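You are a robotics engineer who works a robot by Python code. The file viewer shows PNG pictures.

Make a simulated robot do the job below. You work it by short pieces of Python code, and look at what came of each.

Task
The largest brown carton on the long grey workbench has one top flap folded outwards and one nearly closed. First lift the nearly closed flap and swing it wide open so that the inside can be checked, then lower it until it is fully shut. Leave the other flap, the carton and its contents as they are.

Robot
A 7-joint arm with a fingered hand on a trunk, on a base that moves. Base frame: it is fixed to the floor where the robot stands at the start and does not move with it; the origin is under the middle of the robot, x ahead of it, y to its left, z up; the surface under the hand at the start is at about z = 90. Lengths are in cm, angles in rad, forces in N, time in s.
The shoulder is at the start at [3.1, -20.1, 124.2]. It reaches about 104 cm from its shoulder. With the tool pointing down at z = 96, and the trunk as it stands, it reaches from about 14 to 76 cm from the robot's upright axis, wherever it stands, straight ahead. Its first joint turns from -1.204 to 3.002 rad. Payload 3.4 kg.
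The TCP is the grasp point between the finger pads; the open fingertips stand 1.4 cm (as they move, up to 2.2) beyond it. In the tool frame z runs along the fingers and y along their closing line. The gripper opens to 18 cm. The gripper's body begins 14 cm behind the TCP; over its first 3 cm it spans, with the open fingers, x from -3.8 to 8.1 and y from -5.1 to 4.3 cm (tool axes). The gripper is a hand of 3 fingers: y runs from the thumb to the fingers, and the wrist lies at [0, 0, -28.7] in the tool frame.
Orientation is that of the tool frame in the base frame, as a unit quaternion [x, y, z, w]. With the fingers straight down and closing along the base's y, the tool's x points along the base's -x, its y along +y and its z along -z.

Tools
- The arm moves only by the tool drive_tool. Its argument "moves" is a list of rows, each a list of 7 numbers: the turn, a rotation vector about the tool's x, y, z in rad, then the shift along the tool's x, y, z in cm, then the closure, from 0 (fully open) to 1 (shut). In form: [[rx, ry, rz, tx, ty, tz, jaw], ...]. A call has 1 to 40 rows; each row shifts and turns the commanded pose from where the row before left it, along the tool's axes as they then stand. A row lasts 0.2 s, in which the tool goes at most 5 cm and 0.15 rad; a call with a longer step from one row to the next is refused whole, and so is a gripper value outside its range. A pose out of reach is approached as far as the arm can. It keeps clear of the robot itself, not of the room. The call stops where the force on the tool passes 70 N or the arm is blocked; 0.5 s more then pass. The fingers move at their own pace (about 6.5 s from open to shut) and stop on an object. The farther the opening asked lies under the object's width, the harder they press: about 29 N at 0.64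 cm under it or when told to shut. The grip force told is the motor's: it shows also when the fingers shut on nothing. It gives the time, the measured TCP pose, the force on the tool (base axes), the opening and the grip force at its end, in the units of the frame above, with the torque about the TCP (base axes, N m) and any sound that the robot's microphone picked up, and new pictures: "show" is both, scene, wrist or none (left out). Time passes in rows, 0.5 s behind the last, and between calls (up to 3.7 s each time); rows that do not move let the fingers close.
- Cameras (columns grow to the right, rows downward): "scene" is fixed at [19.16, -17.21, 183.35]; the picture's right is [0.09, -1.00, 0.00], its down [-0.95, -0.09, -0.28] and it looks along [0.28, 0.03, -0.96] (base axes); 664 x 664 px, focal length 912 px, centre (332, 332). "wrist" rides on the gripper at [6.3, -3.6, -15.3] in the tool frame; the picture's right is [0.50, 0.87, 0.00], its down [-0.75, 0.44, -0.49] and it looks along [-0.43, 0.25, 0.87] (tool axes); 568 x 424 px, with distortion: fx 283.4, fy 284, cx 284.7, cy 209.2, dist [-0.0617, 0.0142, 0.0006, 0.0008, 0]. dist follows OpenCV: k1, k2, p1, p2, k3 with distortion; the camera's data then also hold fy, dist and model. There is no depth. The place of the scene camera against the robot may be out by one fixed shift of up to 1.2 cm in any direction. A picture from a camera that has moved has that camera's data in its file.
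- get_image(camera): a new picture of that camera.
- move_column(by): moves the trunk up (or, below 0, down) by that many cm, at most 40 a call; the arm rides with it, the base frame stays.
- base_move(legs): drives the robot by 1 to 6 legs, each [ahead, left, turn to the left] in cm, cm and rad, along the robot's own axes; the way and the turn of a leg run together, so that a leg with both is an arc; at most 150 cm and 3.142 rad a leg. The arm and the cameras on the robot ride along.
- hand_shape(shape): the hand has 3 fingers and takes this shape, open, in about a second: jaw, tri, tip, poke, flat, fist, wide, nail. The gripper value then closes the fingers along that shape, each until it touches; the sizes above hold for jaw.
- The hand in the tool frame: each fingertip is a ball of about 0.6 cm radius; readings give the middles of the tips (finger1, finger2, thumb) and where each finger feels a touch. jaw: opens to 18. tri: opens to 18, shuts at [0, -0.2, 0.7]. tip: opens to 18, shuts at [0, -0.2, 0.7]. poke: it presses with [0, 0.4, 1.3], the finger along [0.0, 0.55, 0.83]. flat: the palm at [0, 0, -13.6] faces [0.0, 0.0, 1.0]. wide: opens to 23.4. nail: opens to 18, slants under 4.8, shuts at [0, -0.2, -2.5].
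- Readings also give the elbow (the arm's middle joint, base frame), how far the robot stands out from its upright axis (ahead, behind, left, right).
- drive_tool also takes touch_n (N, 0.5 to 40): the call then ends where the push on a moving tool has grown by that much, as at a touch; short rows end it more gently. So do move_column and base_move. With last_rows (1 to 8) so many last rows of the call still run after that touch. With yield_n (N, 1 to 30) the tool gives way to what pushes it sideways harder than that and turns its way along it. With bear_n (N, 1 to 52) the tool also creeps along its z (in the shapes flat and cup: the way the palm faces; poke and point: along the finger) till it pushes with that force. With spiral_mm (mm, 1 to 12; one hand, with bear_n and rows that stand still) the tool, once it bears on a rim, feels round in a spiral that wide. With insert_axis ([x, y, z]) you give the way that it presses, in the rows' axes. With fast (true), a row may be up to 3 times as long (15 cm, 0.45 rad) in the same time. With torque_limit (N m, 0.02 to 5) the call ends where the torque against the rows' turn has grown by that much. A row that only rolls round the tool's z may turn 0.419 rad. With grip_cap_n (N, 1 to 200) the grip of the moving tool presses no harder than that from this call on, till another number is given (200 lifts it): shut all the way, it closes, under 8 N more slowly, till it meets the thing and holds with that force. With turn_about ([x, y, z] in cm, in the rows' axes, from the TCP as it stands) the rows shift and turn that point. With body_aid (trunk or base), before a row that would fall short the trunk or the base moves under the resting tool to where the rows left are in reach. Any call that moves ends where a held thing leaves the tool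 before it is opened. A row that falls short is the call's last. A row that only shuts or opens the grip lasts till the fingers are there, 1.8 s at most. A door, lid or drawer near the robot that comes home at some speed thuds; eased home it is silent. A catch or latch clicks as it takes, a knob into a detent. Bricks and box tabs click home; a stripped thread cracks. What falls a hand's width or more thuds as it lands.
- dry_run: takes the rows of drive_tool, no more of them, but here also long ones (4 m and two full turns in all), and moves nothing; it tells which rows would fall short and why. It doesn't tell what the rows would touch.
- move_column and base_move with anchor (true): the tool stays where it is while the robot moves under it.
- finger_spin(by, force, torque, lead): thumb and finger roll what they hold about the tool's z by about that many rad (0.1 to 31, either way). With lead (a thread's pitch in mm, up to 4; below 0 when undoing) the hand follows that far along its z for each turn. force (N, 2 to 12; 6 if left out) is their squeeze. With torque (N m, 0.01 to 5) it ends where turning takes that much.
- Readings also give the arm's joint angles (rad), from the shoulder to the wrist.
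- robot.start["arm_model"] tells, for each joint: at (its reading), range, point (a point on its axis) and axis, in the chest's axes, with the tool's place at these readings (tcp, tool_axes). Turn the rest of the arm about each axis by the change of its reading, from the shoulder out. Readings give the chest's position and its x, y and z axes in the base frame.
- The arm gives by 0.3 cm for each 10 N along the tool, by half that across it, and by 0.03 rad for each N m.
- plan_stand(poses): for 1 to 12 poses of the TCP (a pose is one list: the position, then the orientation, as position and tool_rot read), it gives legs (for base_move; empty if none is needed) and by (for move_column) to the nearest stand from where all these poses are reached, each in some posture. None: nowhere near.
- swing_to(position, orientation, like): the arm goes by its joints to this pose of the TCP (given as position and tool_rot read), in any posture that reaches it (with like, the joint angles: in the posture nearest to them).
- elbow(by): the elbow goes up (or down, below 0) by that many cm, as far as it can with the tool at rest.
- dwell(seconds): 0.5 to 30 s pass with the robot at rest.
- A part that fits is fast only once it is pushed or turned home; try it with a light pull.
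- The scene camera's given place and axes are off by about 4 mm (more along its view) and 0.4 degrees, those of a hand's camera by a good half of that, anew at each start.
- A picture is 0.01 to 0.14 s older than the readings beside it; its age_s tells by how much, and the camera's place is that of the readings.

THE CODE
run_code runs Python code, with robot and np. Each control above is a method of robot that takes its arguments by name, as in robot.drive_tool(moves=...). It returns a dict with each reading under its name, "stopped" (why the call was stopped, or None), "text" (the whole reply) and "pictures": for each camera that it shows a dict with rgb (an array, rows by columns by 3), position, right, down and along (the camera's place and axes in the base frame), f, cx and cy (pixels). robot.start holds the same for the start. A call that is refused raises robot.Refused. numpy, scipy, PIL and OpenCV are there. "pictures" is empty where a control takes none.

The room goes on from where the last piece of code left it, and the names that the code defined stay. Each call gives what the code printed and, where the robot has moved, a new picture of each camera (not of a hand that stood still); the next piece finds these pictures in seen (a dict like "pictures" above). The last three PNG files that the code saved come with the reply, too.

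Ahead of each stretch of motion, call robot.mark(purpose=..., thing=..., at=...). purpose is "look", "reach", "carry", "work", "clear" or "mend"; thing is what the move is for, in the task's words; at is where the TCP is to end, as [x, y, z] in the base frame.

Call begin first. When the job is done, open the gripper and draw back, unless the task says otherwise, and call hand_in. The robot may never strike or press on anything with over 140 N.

Request:
begin()

```text
The code runs in /workdir/runs/start0.
t: 0.0
position: [48.03, -21.22, 128.1]
tool_rot: [0.001, 1.0, 0.001, -0.001]
wrist_force: [-0.3, -0.3, -0.4]
moment: [-0.01, 0.01, 0.0]
gripper_width: 17.96
gripper_force: 0.0
shape: jaw
fingertips: [[8.29, 4.76, 0.63], [-8.36, 4.78, 0.7], [0.01, -9.54, 0.72]]
joint angles: [2.217, 0.787, -1.597, 1.464, -1.166, 2.011, 2.334]
elbow: [27.35, -45.01, 140.9]
trunk travel left (down, up): [-34.8, 19.4]
robot x, y, heading: [0.11, 0.02, 0.003]
stands out: [58.3, 25.5, 23.7, 53.0]
chest position: [1.47, -0.43, 124.21]
chest axes: [[0.9992, 0.0002, -0.0402], [0.0, 1.0, 0.0045], [0.0402, -0.0045, 0.9992]]
at 0 s; pictures: scene, wrist
```

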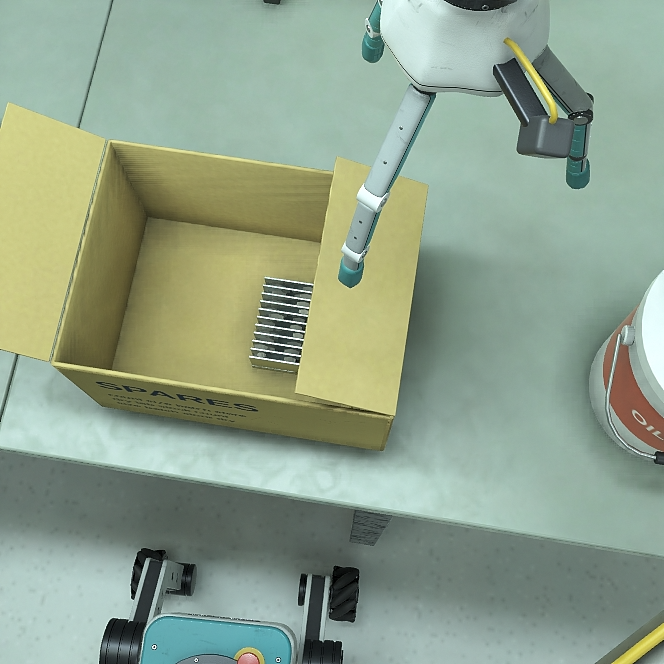

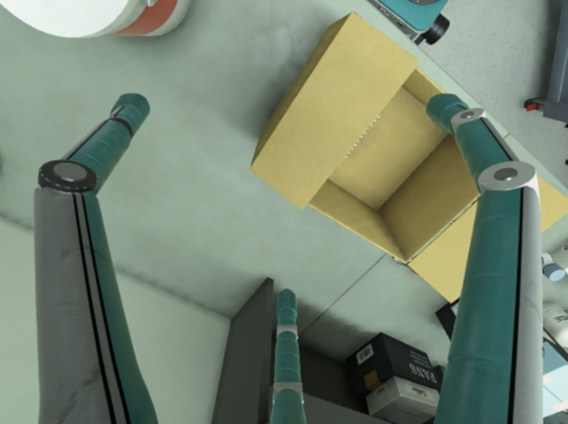

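```python
import numpy as np, cv2
from PIL import Image
S=robot.start
print(S.keys())
for k,p in S['pictures'].items():
    print(k,{a:b for a,b in p.items() if a!='rgb'})
print(S['arm_model'])
sc=S['pictures']['scene']; wr=S['pictures']['wrist']
Image.fromarray(sc['rgb']).crop((0,80,480,480)).resize((1440,1200),Image.LANCZOS).save('a.png')
Image.fromarray(wr['rgb']).crop((220,0,568,330)).resize((1392,1320),Image.LANCZOS).save('b.png')
```

```text
dict_keys(['stopped', 'text', 't', 'position', 'tool_rot', 'wrist_force', 'moment', 'gripper_width', 'gripper_force', 'shape', 'fingertips', 'joint angles', 'elbow', 'trunk travel left (down, up)', 'robot x, y, heading', 'stands out', 'chest position', 'chest axes', 'pictures', 'arm_model'])
scene {'position': array([ 19.16, -17.21, 183.35]), 'right': array([ 0.0937, -0.9956,  0.    ]), 'down': array([-0.955 , -0.0899, -0.2826]), 'along': array([ 0.2814,  0.0265, -0.9592]), 'f': 912.2, 'cx': 332.0, 'cy': 332.0, 'age_s': 0.045}
wrist {'position': array([ 41.7 , -24.88, 143.33]), 'right': array([-0.4993,  0.8664,  0.0015]), 'down': array([0.7542, 0.4339, 0.4929]), 'along': array([ 0.4264,  0.2472, -0.8701]), 'f': 283.4, 'cx': 284.7, 'cy': 209.2, 'fy': 284.0, 'dist': array([-0.0617,  0.0142,  0.0006,  0.0008,  0.    ]), 'model': 'radial', 'age_s': 0.049}
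{'at': [2.21674, 0.78714, -1.59645, 1.46433, -1.16518, 2.0101, 2.33403], 'range': [[-1.15192, 2.96706], [-0.40143, 2.56563], [-2.56563, 2.56563], [0.03491, 2.51327], [-2.86234, 2.86234], [-2.00713, 2.00713], [-3.00197, 3.00197]], 'point': [[1.64, -12.05, 0.1], [1.63, -19.54, 0.14], [8.12, -27.7, 5.1], [25.13, -44.46, 17.97], [33.96, -39.81, 24.3], [44.75, -19.84, 34.88], [44.98, -19.88, 29.39]], 'axis': [[-0.0002, -1.0, 0.0045], [0.6043, -0.0037, -0.7967], [0.5623, -0.7065, 0.4297], [-0.5897, 0.0218, 0.8073], [0.6362, 0.6283, 0.4477], [-0.6898, 0.7232, -0.0346], [0.0421, -0.0077, -0.9991]], 'slides': [False, False, False, False, False, False, False], 'tcp': [45.96, -20.06, 6.19], 'tool_axes': [[-0.9991, 0.0009, -0.0421], [0.0013, 1.0, -0.0076], [0.0421, -0.0077, -0.9991]]}
at 0 s; pictures: a.png, b.png
```

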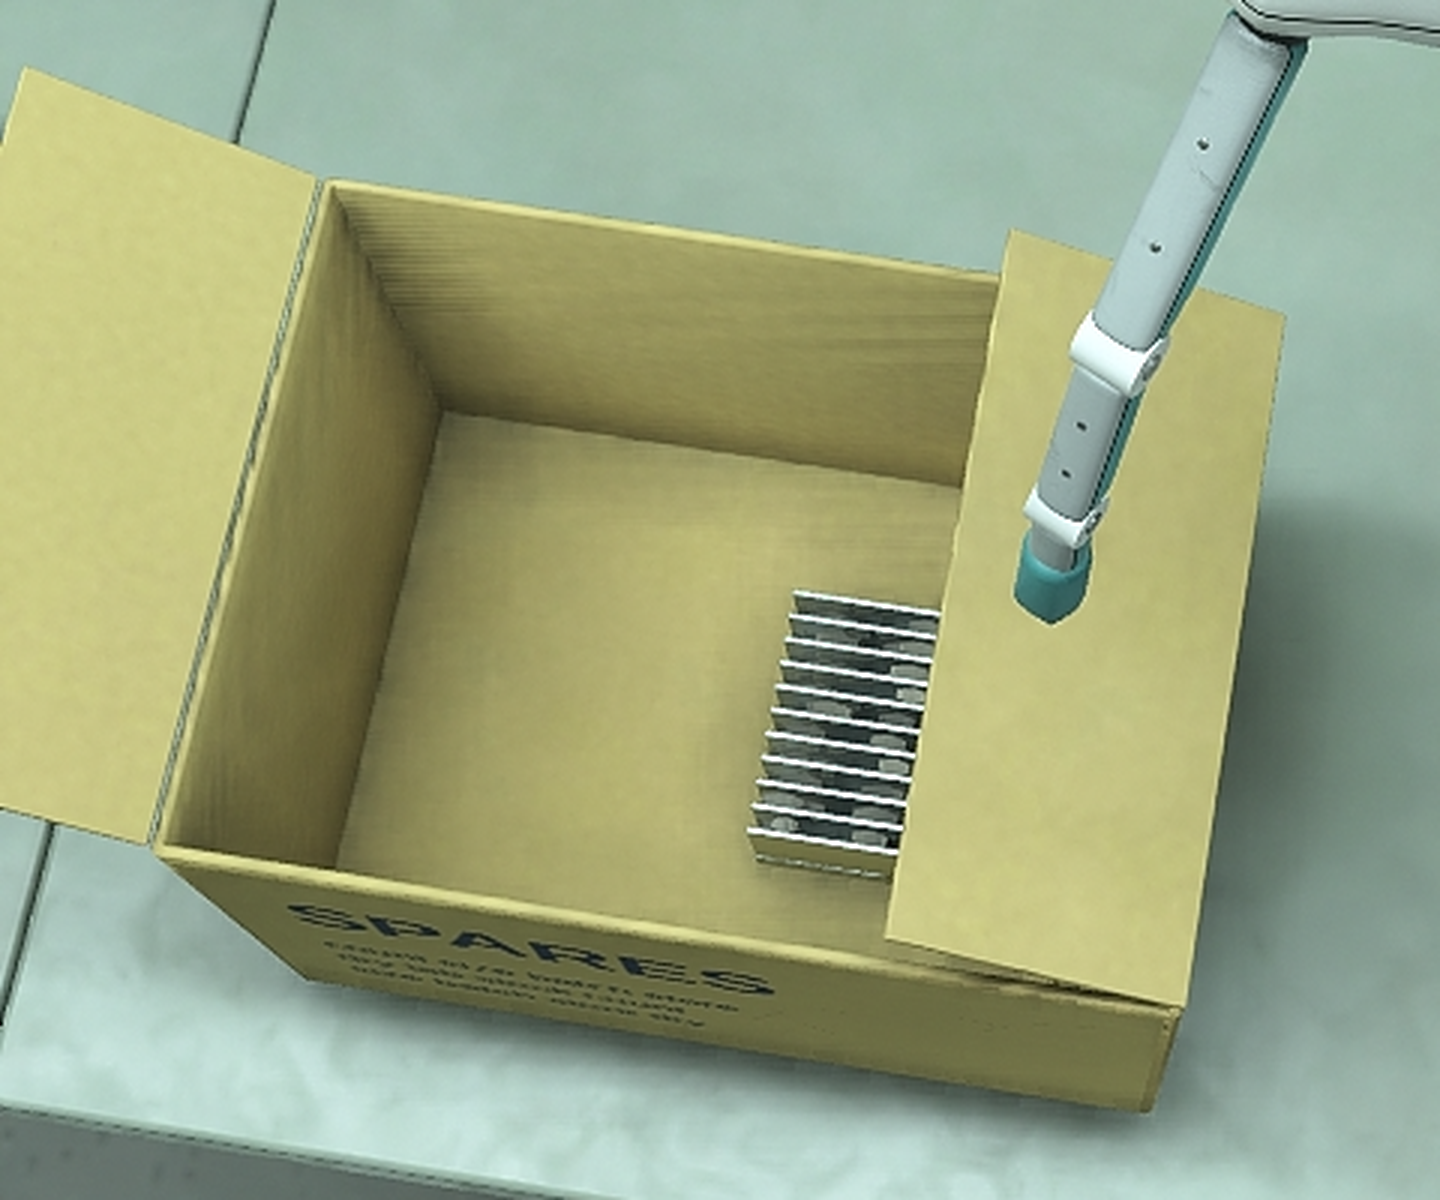

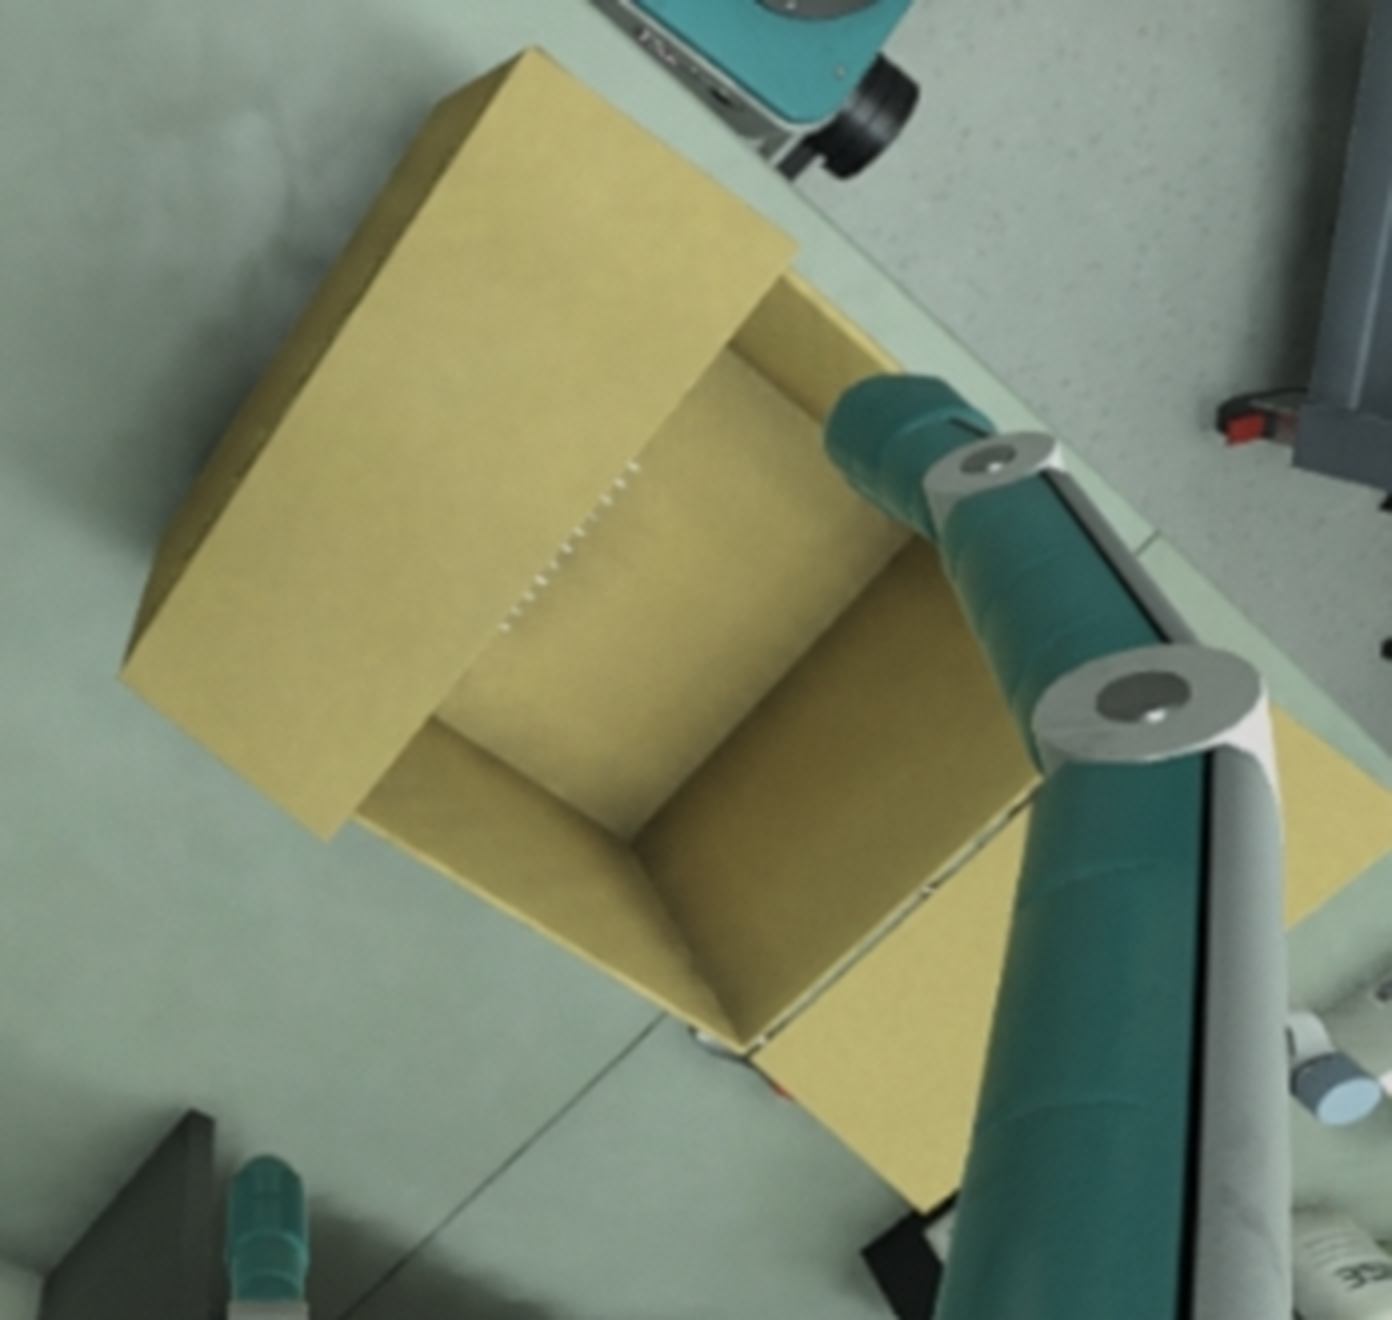

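```python
def ray(p,u,v):
    if 'dist' in p:
        K=np.array([[p['f'],0,p['cx']],[0,p['fy'],p['cy']],[0,0,1]])
        x,y=cv2.undistortPoints(np.array([[[u,v]]],float),K,np.array(p['dist']))[0,0]
    else:
        x=(u-p['cx'])/p['f'];y=(v-p['cy'])/p['f']
    d=x*np.array(p['right'])+y*np.array(p['down'])+np.array(p['along'])
    return np.array(p['position']),d/np.linalg.norm(d)
def tri(*rs):
    A=np.zeros((3,3));b=np.zeros(3)
    for o,d in rs:
        M=np.eye(3)-np.outer(d,d);A+=M;b+=M@o
    X=np.linalg.solve(A,b)
    return X,[round(float(np.linalg.norm(np.cross(X-o,d))),2) for o,d in rs]
def onz(p,u,v,z):
    o,d=ray(p,u,v);return o+d*(z-o[2])/d[2]
def proj(p,X):
    X=np.atleast_2d(X)-np.array(p['position'])
    c=np.stack([X@np.array(p[k]) for k in('right','down','along')],1)
    if 'dist' in p:
        K=np.array([[p['f'],0,p['cx']],[0,p['fy'],p['cy']],[0,0,1]])
        return cv2.projectPoints(c,np.zeros(3),np.zeros(3),K,np.array(p['dist']))[0][:,0]
    return c[:,:2]/c[:,2:]*p['f']+[p['cx'],p['cy']]
np.set_printoptions(precision=2,suppress=True)
pts={'hn':((1186,1006),(535,46)),'hf':((1285,316),(120,677)),'fn':((886,937),(800,246)),'ff':((1012,229),(328,842)),'lf':((330,182),(745,1050)),'lfb':((443,410),(633,845)),'rnb':((1152,1112),(437,103)),'lflap':((25,67),(925,1215))}
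P={}
for k,(a,b) in pts.items():
    X,e=tri(ray(sc,a[0]/3,a[1]/3+80),ray(wr,b[0]/4+220,b[1]/4));P[k]=X;print(k,X,e)
print(onz(sc,155/3,850/3+80,P['hn'][2]),onz(sc,308/3,980/3+80,90))
from scipy.spatial.transform import Rotation as Rot
R0=Rot.from_quat(S['tool_rot']);tips=R0.apply(S['fingertips'])+S['position']
print(tips,proj(sc,tips),proj(wr,tips))
print('bucket',onz(sc,590,390,90),onz(sc,637,330,110))
```

```text
hn [ 34.62 -20.79 108.1 ] [0.33, 0.33]
hf [ 54.7  -22.22 110.79] [0.21, 0.21]
fn [ 35.2  -12.53 110.97] [0.25, 0.25]
ff [ 55.72 -14.22 112.6 ] [0.12, 0.12]
lf [ 57.43   6.73 108.52] [0.1, 0.1]
lfb [56.93  6.28 92.96] [0.25, 0.25]
rnb [ 34.61 -20.8   89.59] [0.39, 0.39]
lflap [ 58.08  14.72 112.97] [0.18, 0.18]
[ 36.23   8.37 108.1 ] [36.23  8.39 90.  ]
[[ 39.75 -16.44 127.5 ]
 [ 56.4  -16.46 127.39]
 [ 48.   -30.76 127.36]] [[349.89 271.38]
 [370.92  50.31]
 [572.31 176.14]] [[436.82 105.73]
 [283.92 296.75]
 [133.98 105.55]]
bucket [ 42.77 -42.12  90.  ] [ 43.25 -40.64 110.  ]
at 0 s; pictures: none, as the robot has not moved
```

```python
def sheet(img,cs,name,r=14,k=12,n=4):
    from PIL import ImageDraw
    W=Image.new('RGB',(n*2*r*k,((len(cs)+n-1)//n)*2*r*k))
    for i,(u,v) in enumerate(cs):
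        u0,v0=int(round(u))-r,int(round(v))-r
        t=Image.fromarray(img).crop((u0,v0,u0+2*r,v0+2*r)).resize((2*r*k,2*r*k),Image.BICUBIC)
        d=ImageDraw.Draw(t);x=(u-u0+.5)*k;y=(v-v0+.5)*k
        d.line((x-8,y,x+8,y),fill='red');d.line((x,y-8,x,y+8),fill='red');d.text((3,3),f'{i} {u:.1f},{v:.1f}',fill='red');d.rectangle((0,0,2*r*k,2*r*k),outline='black')
        W.paste(t,((i%n)*2*r*k,(i//n)*2*r*k))
    W.save(name)
cs=[((a[0]+.5)/3-.5,(a[1]+.5)/3-.5+80) for a,b in pts.values()]+[(51.5,363),(102.5,406.5)]+[tuple(q) for q in proj(sc,tips)]
sheet(sc['rgb'],cs,'a.png')
cw=[((b[0]+.5)/4-.5+220,(b[1]+.5)/4-.5) for a,b in pts.values()]+[tuple(q) for q in proj(wr,tips)]
sheet(wr['rgb'],cw,'b.png')
```

```text
at 0 s; pictures: a.png, b.png
```

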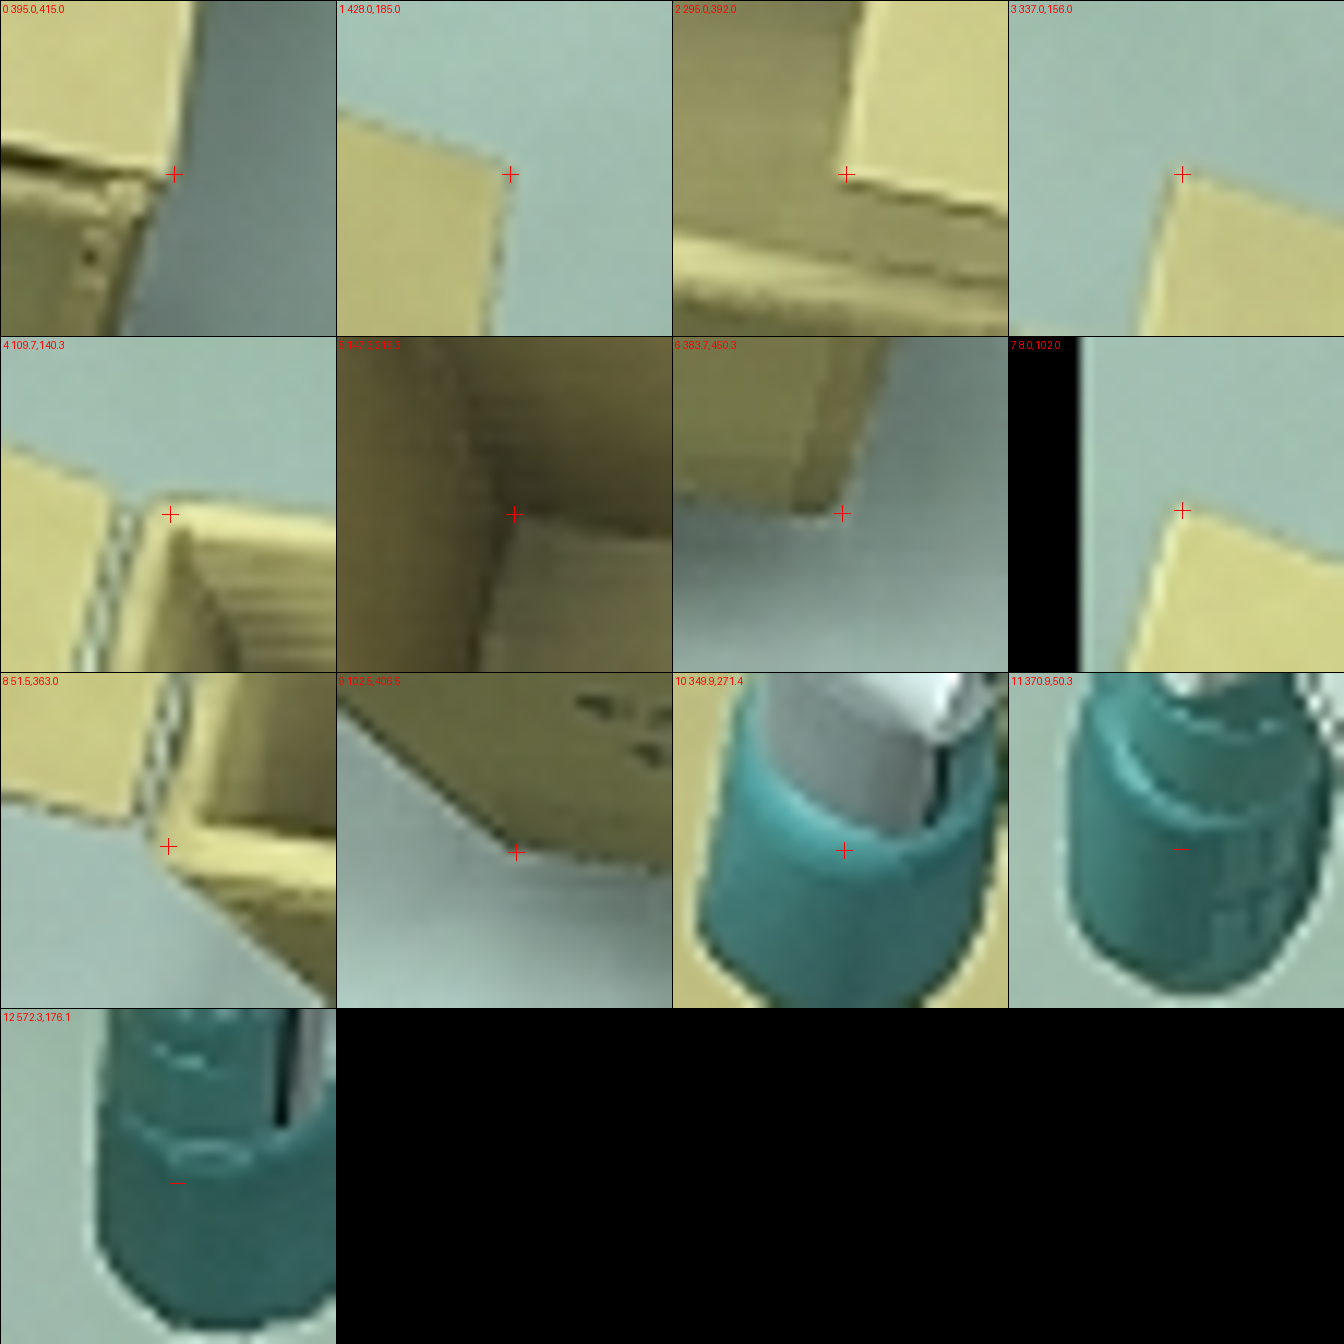

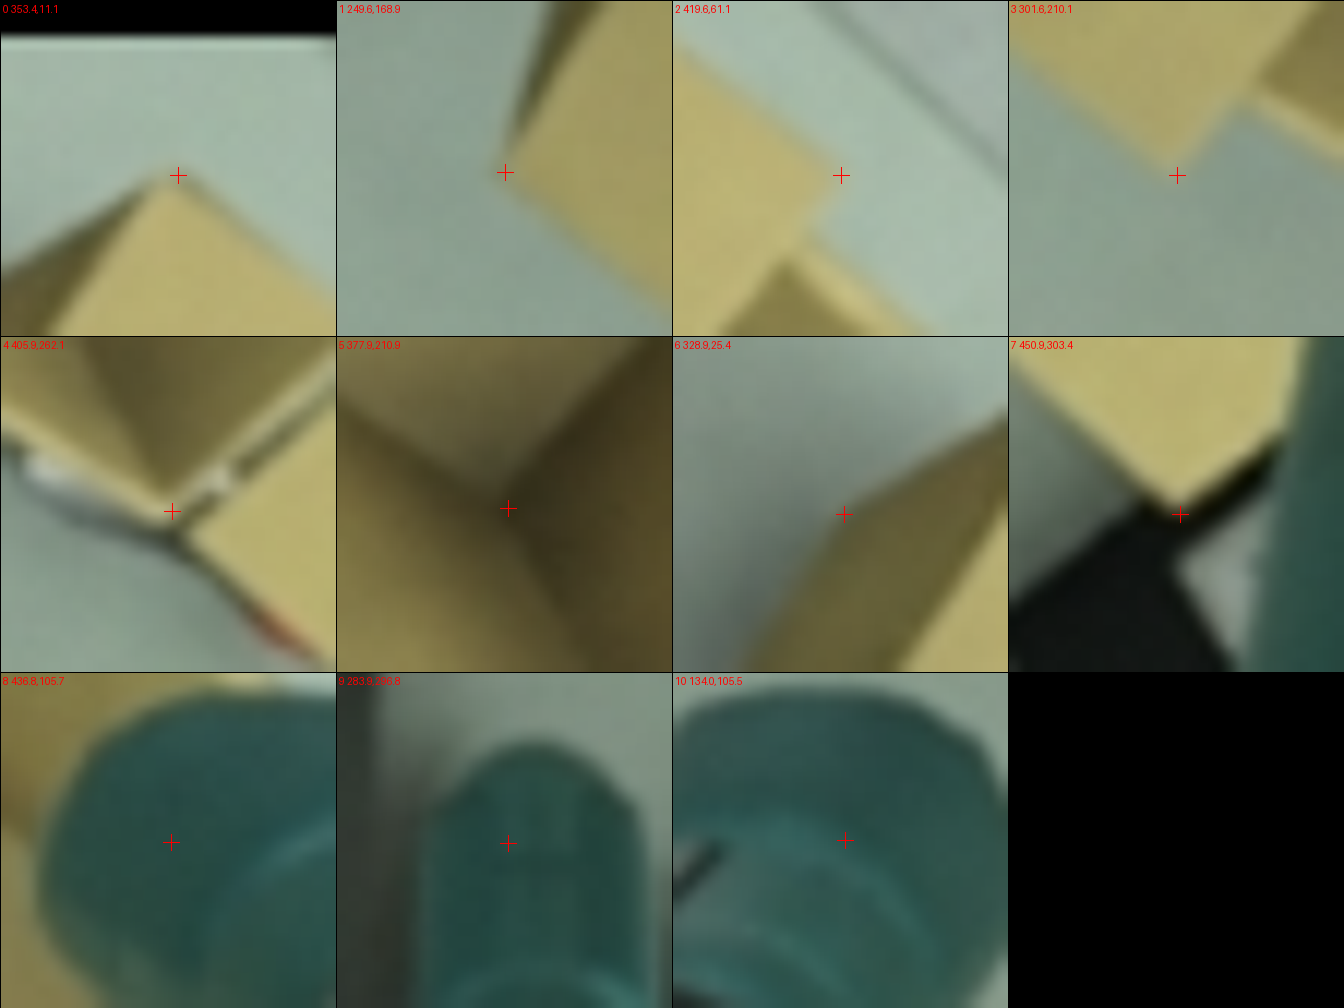

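```python
from scipy.optimize import least_squares
def adj(p,d):
    q=dict(p);R=Rot.from_rotvec(d[3:6])
    q['position']=np.array(p['position'])+d[:3]
    for k in('right','down','along'):q[k]=R.apply(p[k])
    return q
def model(m):
    x0,y0,zt,yaw,W,L,H,Lf,a,b=m
    ex=np.array([np.cos(yaw),np.sin(yaw),0]);ey=np.array([-np.sin(yaw),np.cos(yaw),0]);ez=np.array([0,0,1.])
    O=np.array([x0,y0,zt+H]) # middle of right outer top edge
    f=lambda u,v,w:O+u*ex+v*ey+w*ez
    w=W/2-0.15
    return {'hn':f(-w,0,.35),'hf':f(w,0,.35),'fn':f(-w,Lf*np.cos(a),.35+Lf*np.sin(a)),'ff':f(w,Lf*np.cos(a),.35+Lf*np.sin(a)),
      'lf':f(W/2-.15,L-.15,0),'lfb':f(W/2-.35,L-.35,-H+.4),'rnb':f(-W/2,0,-H),'lflap':f(w,L+Lf*np.cos(b),.2+Lf*np.sin(b)),'ln':f(-W/2+.1,L-.1,0),'lnb':f(-W/2,L,-H)}
names=list(pts)+['ln','lnb']
os_=np.array(cs[:10]);os_[1]=(428.3,184.4);os_[2]=(294.4,392.2);os_[3]=(336.5,155.5);os_[6]=(383,451)
ow=np.array(cw[:8]);ow[0]=(352.8,10.3);ow[1]=(248.8,169)
ts=np.array([[350.3,275],[372,51],[576.5,177]]);tw=np.array([[438.5,106.5],[286.2,297.5],[133,106]])
def res(v):
    M=model(v[:10]);a=adj(sc,v[10:16]);b=adj(wr,v[16:22])
    X=np.array([M[k] for k in names])
    return np.r_[((proj(a,X)-os_)/.8).ravel(),((proj(b,X[:8])-ow)/.8).ravel(),v[10:13]/.7,v[13:16]/.006,v[16:19]/.25,v[19:22]/.004,(v[2]-90)/1.,((proj(a,tips)-ts)/2).ravel(),((proj(b,tips)-tw)/2).ravel()]
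v0=np.r_[45,-21,90,-.05,22,29,18,9,.3,.4,np.zeros(12)]
fit=least_squares(res,v0);v=fit.x
np.set_printoptions(precision=3,suppress=True)
print(v,fit.cost);print(np.sqrt(np.diag(np.linalg.inv(fit.jac.T@fit.jac)))[:10]);print(res(v))
for k,x in model(v[:10]).items():print(k,x)
```

```text
[ 45.384 -21.524  90.16   -0.065  21.629  29.598  17.456   8.878   0.341
   0.52    0.475  -0.134  -0.467   0.004   0.002   0.001   0.056   0.025
  -0.048  -0.005   0.003  -0.001] 12.304132394025858
[0.1   0.078 0.505 0.003 0.184 0.253 0.223 0.089 0.015 0.021]
[-0.039  0.489 -0.353 -0.162  0.057 -0.032 -0.645  0.228 -0.735 -0.245
  0.398  1.06   1.261 -0.494  0.885 -0.018  0.426  0.123 -1.744 -0.93
 -1.081  0.5    0.133  0.143  0.829 -0.223 -0.052  0.622 -0.018  1.028
 -1.381 -1.009  0.667 -1.164 -0.061 -0.628  0.678 -0.191 -0.667  0.745
  0.304  0.088  0.225  0.099 -0.192 -1.361  0.685 -0.348  0.16   0.575
 -0.355  0.353 -0.144 -0.081  0.305  0.091 -0.159 -0.611  0.362  0.982
  0.11 ]
hn [ 34.742 -20.836 107.966]
hf [ 56.027 -22.213 107.966]
fn [ 35.282 -12.487 110.936]
ff [ 56.567 -13.863 110.936]
lf [ 57.927   7.174 107.616]
lfb [57.714  6.987 90.56 ]
rnb [ 34.592 -20.826  90.16 ]
lflap [ 58.434  15.011 112.23 ]
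ln [ 36.595   8.603 107.616]
lnb [36.502  8.71  90.16 ]
at 0 s; pictures: none, as the robot has not moved
```

```python
scA=adj(sc,v[10:16]); dW=v[16:22]
yaw=v[3];ex=np.array([np.cos(yaw),np.sin(yaw),0]);ey=np.array([-np.sin(yaw),np.cos(yaw),0]);ez=np.array([0,0,1.])
Hh=np.array([v[0],v[1],v[2]+v[6]+.2]);Lf=v[7]
d2r=np.pi/180
def U(a):return np.cos(a*d2r)*ey+np.sin(a*d2r)*ez
def ori(psi,lean=0):
    z=-U(psi);y=U(psi-90);x=np.cross(y,z)
    return Rot.from_matrix(np.c_[x,y,z])*Rot.from_rotvec([0,-lean*d2r,0])
def rows_to(p0,R0,poses):
    out=[]
    for p,R,j in poses:
        out.append(list((R0.inv()*R).as_rotvec())+list(R0.inv().apply(p-p0))+[j]);p0,R0=p,R
    return [[float(a) for a in r] for r in out]
p0=np.array(S['position'])
for th,psi,lean in [(20,45,0),(20,55,0),(20,65,0),(20,50,15),(20,50,30),(90,90,0),(140,110,0),(140,120,0),(0,60,0)]:
    p=Hh+7.3*U(th);R=ori(psi,lean)
    r=robot.dry_run(moves=rows_to(p0,R0,[(p,R,.7)]))
    print(th,psi,lean,p,R.apply([0,0,1]),r['text'])
wA=adj(wr,dW)
for a,b in [((372,200),(508,185)),((354,251),(467,120))]:
    X,e=tri(ray(scA,*a),ray(wA,*b));print(R0.inv().apply(X-p0),e)
```

```text
20 45 0 [ 45.827 -14.679 110.313] [-0.046 -0.706 -0.707] every row is in reach
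fingertips at the last pose, as now bent (base frame): [[37.6, -11.2, 106.5], [54.2, -12.2, 106.6], [45.2, -21.8, 116.8]]
20 55 0 [ 45.827 -14.679 110.313] [-0.037 -0.572 -0.819] every row is in reach
fingertips at the last pose, as now bent (base frame): [[37.7, -10.5, 107.1], [54.2, -11.6, 107.1], [45.2, -22.8, 115.4]]
20 65 0 [ 45.827 -14.679 110.313] [-0.027 -0.422 -0.906] every row is in reach
fingertips at the last pose, as now bent (base frame): [[37.7, -10.0, 107.8], [54.3, -11.1, 107.8], [45.1, -23.5, 113.9]]
20 50 15 [ 45.827 -14.679 110.313] [ 0.218 -0.636 -0.74 ] every row is in reach
fingertips at the last pose, as now bent (base frame): [[38.0, -12.2, 105.2], [54.2, -10.5, 108.5], [45.4, -22.3, 116.1]]
20 50 30 [ 45.827 -14.679 110.313] [ 0.463 -0.588 -0.663] every row is in reach
fingertips at the last pose, as now bent (base frame): [[38.9, -13.5, 103.7], [53.6, -9.1, 110.1], [45.6, -22.3, 116.2]]
90 90 0 [ 45.384 -21.524 115.116] [-0. -0. -1.] every row is in reach
fingertips at the last pose, as now bent (base frame): [[37.3, -16.1, 114.5], [53.9, -17.1, 114.6], [44.7, -31.0, 114.6]]
140 110 0 [ 45.023 -27.105 112.508] [ 0.022  0.341 -0.94 ] every row is in reach
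fingertips at the last pose, as now bent (base frame): [[36.9, -21.7, 113.6], [53.5, -22.8, 113.7], [44.4, -35.8, 108.7]]
140 120 0 [ 45.023 -27.105 112.508] [ 0.032  0.499 -0.866] every row is in reach
fingertips at the last pose, as now bent (base frame): [[36.9, -22.0, 114.4], [53.5, -23.0, 114.5], [44.4, -34.9, 107.3]]
0 60 0 [ 45.855 -14.24  107.816] [-0.032 -0.499 -0.866] every row is in reach
fingertips at the last pose, as now bent (base frame): [[37.7, -9.8, 104.9], [54.3, -10.9, 105.0], [45.2, -22.8, 112.2]]
[ 6.717  3.897 -7.551] [0.02, 0.02]
[ 8.04   4.63  -2.624] [0.1, 0.1]
at 0 s; pictures: scene, wrist
```

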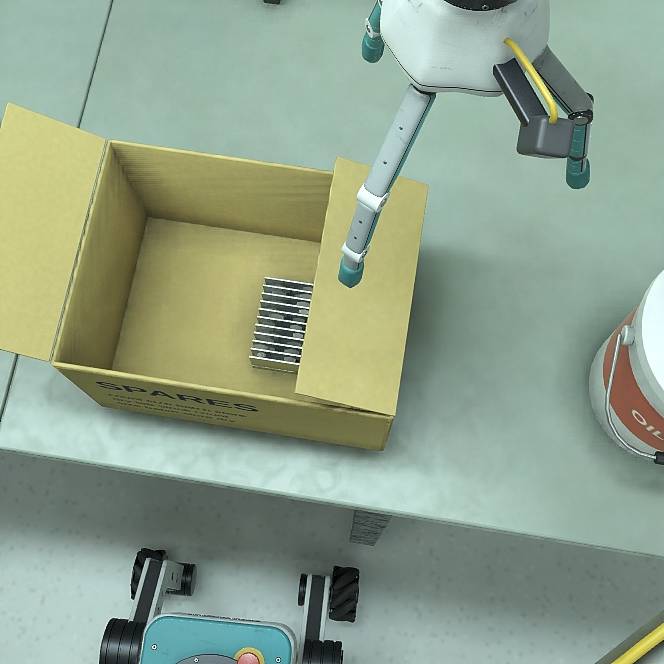

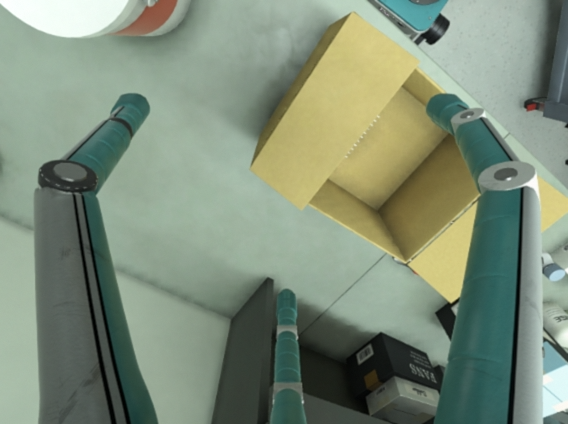

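```python
rr=3.0; JAW=1-(2*rr-1.2)/18
G=np.array([0,-rr/4,.7])  # middle of the gap between thumb and fingers
th0=19.5
E=Hh+Lf*U(th0)
R1=ori(50);p1=E+3.0*U(35)-R1.apply(G)
from scipy.spatial.transform import Slerp
N=24;sl=Slerp([0,1],Rot.concatenate([R0,R1]))
poses=[]
for i in range(1,N+1):
    s=i/N;s=s*s*(3-2*s)
    c=p1+6*U(70)
    poses.append(((1-s)**2*p0+2*s*(1-s)*c+s*s*p1,sl(s),JAW))
rows=rows_to(p0,R0,poses)
d=robot.dry_run(moves=rows);print(p1,d['text'])
if 'every row is in reach' in d['text']:
    robot.mark(purpose='reach',thing='nearly closed flap of the largest brown carton',at=p1.tolist())
    r=robot.drive_tool(moves=rows,show='both');print(r['text'])
```

```text
[ 46.149  -9.698 112.555] every row is in reach
fingertips at the last pose, as now bent (base frame): [[37.9, -5.8, 109.0], [54.5, -6.9, 109.1], [45.5, -17.4, 118.3]]
t: 5.8
position: [46.01, -9.6, 112.6]
tool_rot: [0.028, 0.939, -0.342, -0.011]
wrist_force: [-0.5, -0.2, -0.1]
moment: [0.0, 0.01, -0.01]
gripper_width: 4.84
gripper_force: 0.0
shape: jaw
fingertips: [[2.64, 1.53, 0.7], [-2.59, 1.52, 0.69], [0.02, -3.01, 0.66]]
joint angles: [2.33, 0.096, -2.217, 1.543, -1.073, 1.808, 2.688]
elbow: [33.37, -21.18, 148.18]
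joints allow a turn about the tool's z of: [0.524, -5.76]
trunk travel left (down, up): [-34.8, 19.4]
robot x, y, heading: [0.11, 0.02, 0.003]
stands out: [58.0, 25.5, 23.7, 29.1]
chest position: [1.5, -0.29, 124.04]
chest axes: [[0.9992, 0.0001, -0.0406], [0.0, 1.0, 0.0019], [0.0406, -0.0019, 0.9992]]
at 6 s; pictures: scene, wrist
```

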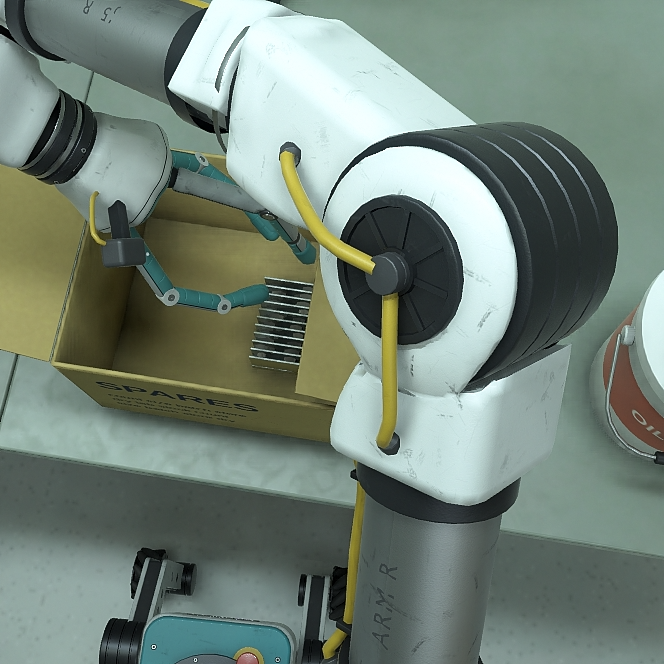

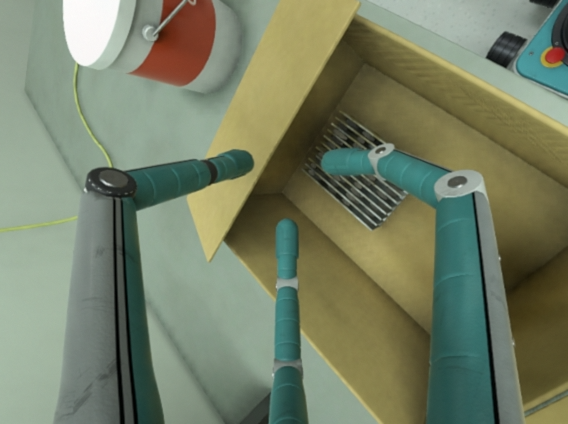

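```python
from PIL import ImageDraw
def flap(th):
    w=v[4]/2-.15;o=Hh+.15*U(th+90)
    return np.array([o-w*ex,o+w*ex,o+w*ex+Lf*U(th),o-w*ex+Lf*U(th)])
def overlay(p,ths,name,k=2.5):
    im=Image.fromarray(p['rgb']);im=im.resize((int(im.width*k),int(im.height*k)),Image.BICUBIC);d=ImageDraw.Draw(im)
    O=Hh-.2*ez;w=v[4]/2
    polys=[(np.array([O-w*ex,O+w*ex,O+w*ex+v[5]*ey,O-w*ex+v[5]*ey]),'blue')]+[(flap(t),'red') for t in ths]
    for Q,c in polys:
        for i in range(4):
            X=np.linspace(Q[i],Q[(i+1)%4],25)
            D=X-p['position'];X=X[(D@p['along'])/np.linalg.norm(D,axis=1)>.5]
            if len(X):
                for u,vv in (proj(p,X)+.5)*k:d.ellipse((u-1.2,vv-1.2,u+1.2,vv+1.2),fill=c)
    im.save(name)
w1=adj(seen['wrist'],np.zeros(6));s1=adj(seen['scene'],v[10:16])
overlay(w1,[th0],'a.png')
X,e=tri(ray(scA,*os_[3]),ray(wA,*ow[3]),ray(w1,209,262));print('ff',X,e,flap(th0)[2])
p=np.array(r['position']);R=Rot.from_quat(r['tool_rot'])
for a,b in [((170,297),(458,183)),((225,304),(381,151))]:
    X,e=tri(ray(s1,*a),ray(w1,*b));print(R.inv().apply(X-p),e)
```

```text
ff [ 56.701 -13.832 110.524] [0.11, 0.07, 0.08] [ 56.564 -13.911 110.921]
[ 5.912  2.483 -7.441] [0.04, 0.04]
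[ 4.829  2.168 -2.278] [0.19, 0.19]
at 6 s; pictures: a.png
```

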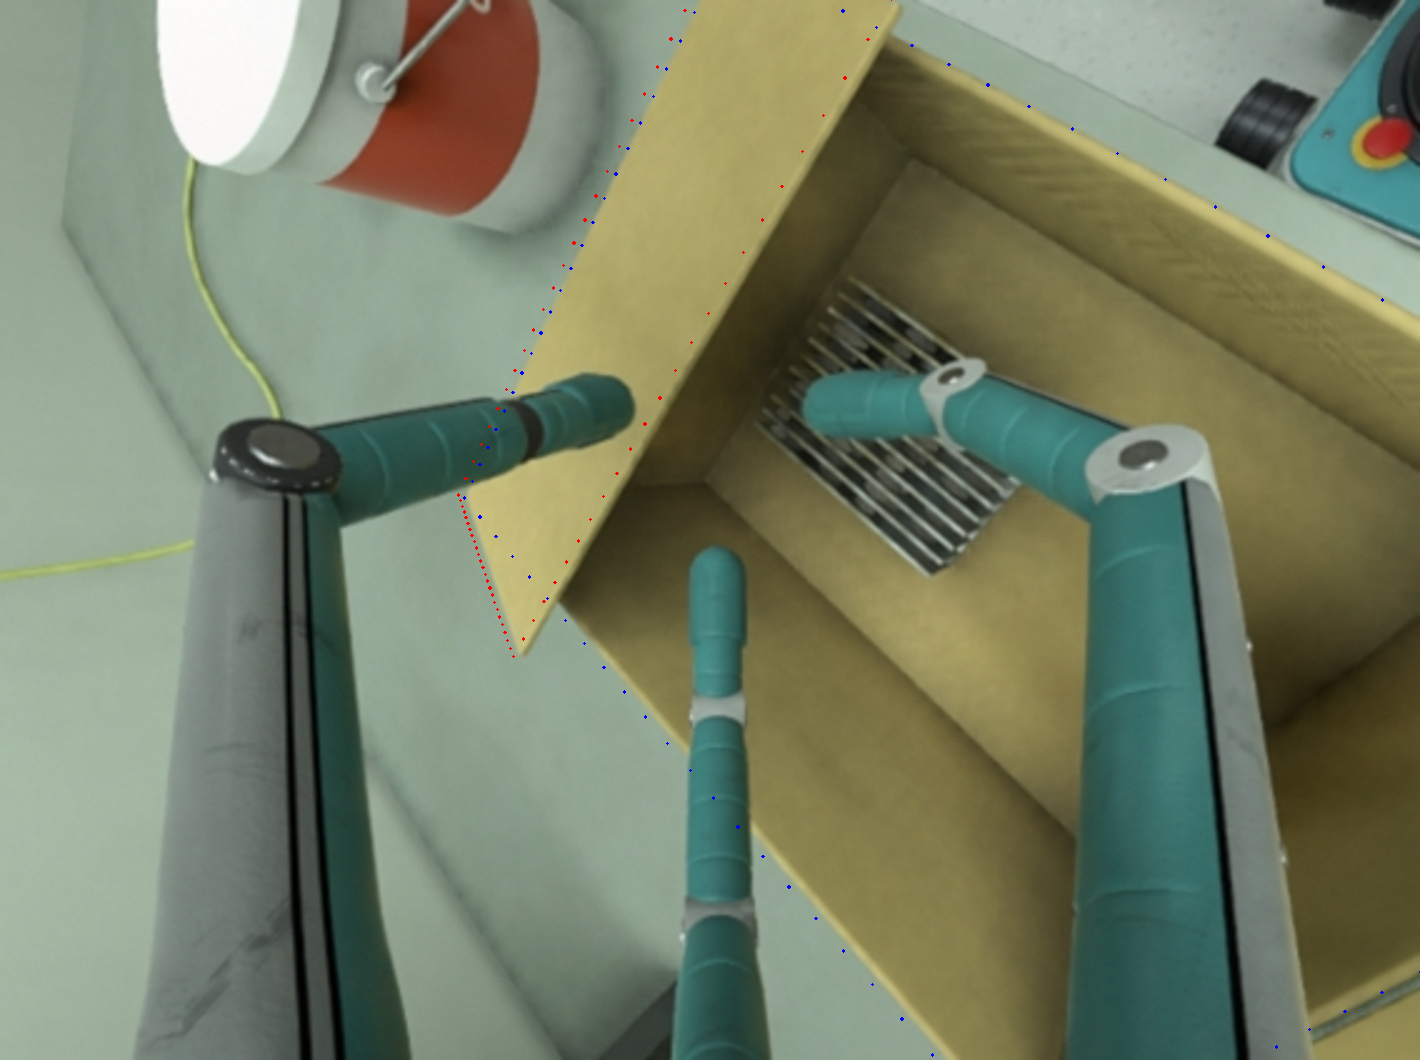

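```python
o1=np.array([[209.3,261.8],[360.3,1.5],[187,197]])
def res2(u):
    M=model(u[:10]);c=adj(w1,u[22:28])
    return np.r_[res(u[:22]),((proj(c,np.array([M['ff'],M['fn'],M['hf']]))-o1)/.8).ravel(),u[22:25]/.2,u[25:28]/.004,
       ((proj(c,R.apply(r['fingertips'])+p)-[[332,162],[286.5,229],[241,162]])/2).ravel()]
f2=least_squares(res2,np.r_[v,np.zeros(6)]);print(f2.x,f2.cost)
v=f2.x[:22];scA=adj(sc,v[10:16])
yaw=v[3];ex=np.array([np.cos(yaw),np.sin(yaw),0]);ey=np.array([-np.sin(yaw),np.cos(yaw),0])
Hh=np.array([v[0],v[1],v[2]+v[6]+.2]);Lf=v[7];th0=v[8]/d2r;print(Hh,Lf,th0)
F=np.array([0,1.52,.7]);T=np.array([0,-3.0,.68]);off=.85
def pose_f(th,psi,rho=7.1,gap=0):  # fingers against the inner face
    Rr=ori(psi);return Hh+rho*U(th)+(off+gap)*U(th-90)-Rr.apply(F),Rr,JAW
def pose_t(th,psi,rho=7.1,gap=0):  # thumb against the outer face
    Rr=ori(psi);return Hh+rho*U(th)+(off+gap)*U(th+90)-Rr.apply(T),Rr,JAW
psi_o=lambda th:50+(th-20)*(70/120)
def draw(items,name):
    im=Image.new('RGB',(1400,900),'white');d=ImageDraw.Draw(im);k=28
    f=lambda X:(600+k*((X-Hh)@ey),750-k*(X-Hh)[2])
    d.line([f(Hh),f(Hh-5*ez)],fill='black',width=8)
    for (pp,Rr,j),th,c in items:
        d.line([f(Hh),f(Hh+Lf*U(th))],fill=c,width=8)
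        for ch in([[0,1.52,.7],[0,2.6,-2.3],[0,3.2,-7.4],[0,1.3,-18.7]],[[0,-3,.7],[0,-5.2,-2.3],[0,-6.4,-7.4],[0,-2.6,-18.7]]):
            Q=[f(x) for x in Rr.apply(ch)+pp];d.line(Q,fill=c,width=2)
            for q in Q[:3]:d.ellipse((q[0]-.7*k,q[1]-.7*k,q[0]+.7*k,q[1]+.7*k),outline=c,width=2)
    im.save(name)
draw([((p1,R1,0),th0,'gray'),(pose_f(th0,50,gap=.9),th0,'red'),(pose_f(80,psi_o(80)),80,'green'),(pose_f(140,120),140,'blue'),(pose_t(0,60),0,'orange')],'a.png')
```

```text
[ 45.394 -21.536  89.681  -0.064  21.759  29.795  17.584   8.944   0.342
   0.523   0.422  -0.13   -0.284   0.005   0.003   0.001   0.063   0.031
  -0.099  -0.007   0.003  -0.001  -0.011   0.03    0.069  -0.001  -0.002
   0.001] 15.130257158823959
[ 45.394 -21.536 107.465] 8.944433873762158 19.606855615532073
at 6 s; pictures: a.png
```

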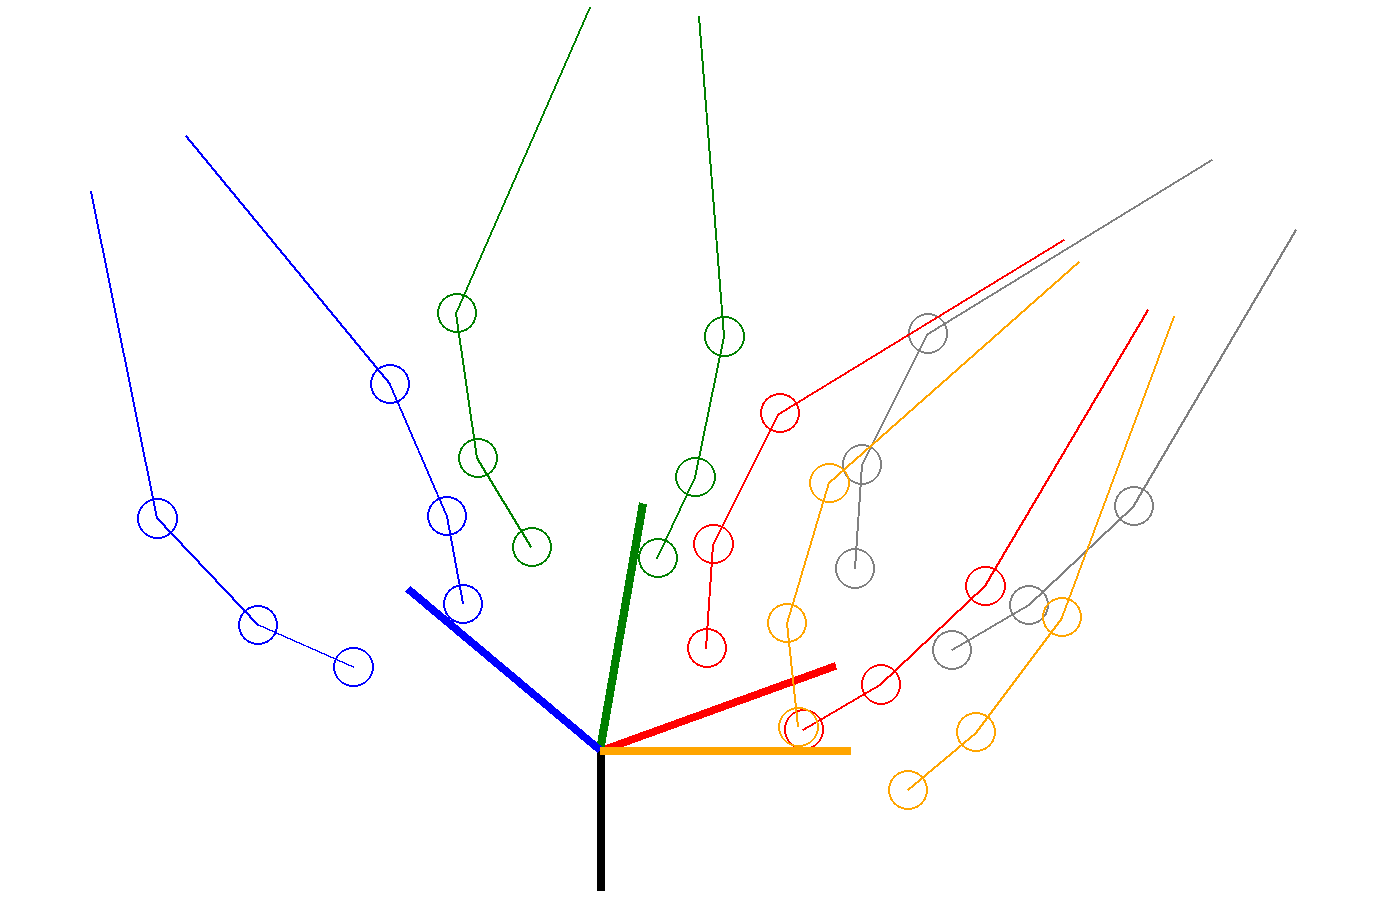

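```python
pin=pose_f(th0,50,gap=.9)
poses=[(p1+(pin[0]-p1)*s,pin[1],JAW) for s in(.1,.3,.55,.8,1)]
ths=np.arange(20,81,5.)
lift=[pose_f(t,psi_o(t)) for t in ths]
rest=[pose_f(t,psi_o(t)) for t in np.arange(85,141,5.)]
d=robot.dry_run(moves=rows_to(p1,R1,poses+lift+rest));print(d['text'])
if 'every row is in reach' in d['text']:
    robot.mark(purpose='work',thing='nearly closed flap: lift it and swing it open',at=lift[-1][0].tolist())
    r=robot.drive_tool(moves=rows_to(p1,R1,poses+lift),touch_n=6,show='both');print(r['text'],lift[-1][0])
    overlay(r['pictures']['wrist'],[80],'a.png')
```

```text
every row is in reach
fingertips at the last pose, as now bent (base frame): [[42.4, -26.2, 112.8], [47.5, -26.5, 112.8], [44.7, -30.2, 110.6]]
t: 12.2
position: [45.24, -20.79, 115.25]
tool_rot: [0.031, 0.998, -0.046, -0.001]
wrist_force: [0.4, -0.4, -0.5]
moment: [-0.01, -0.01, 0.0]
gripper_width: 4.9
gripper_force: 0.1
shape: jaw
fingertips: [[2.7, 1.57, 0.72], [-2.82, 1.44, 0.71], [0.02, -3.01, 0.66]]
joint angles: [2.461, 0.805, -2.168, 1.803, -1.08, 1.597, 2.443]
elbow: [23.36, -45.86, 144.38]
joints allow a turn about the tool's z of: [0.698, -5.585]
trunk travel left (down, up): [-34.8, 19.4]
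robot x, y, heading: [0.11, 0.02, 0.003]
stands out: [55.0, 25.5, 23.7, 55.1]
chest position: [1.53, -0.55, 124.1]
chest axes: [[0.9992, 0.0002, -0.0406], [-0.0001, 1.0, 0.0043], [0.0406, -0.0043, 0.9992]] [ 45.433 -20.921 115.139]
at 12 s; pictures: scene, wrist, a.png
```

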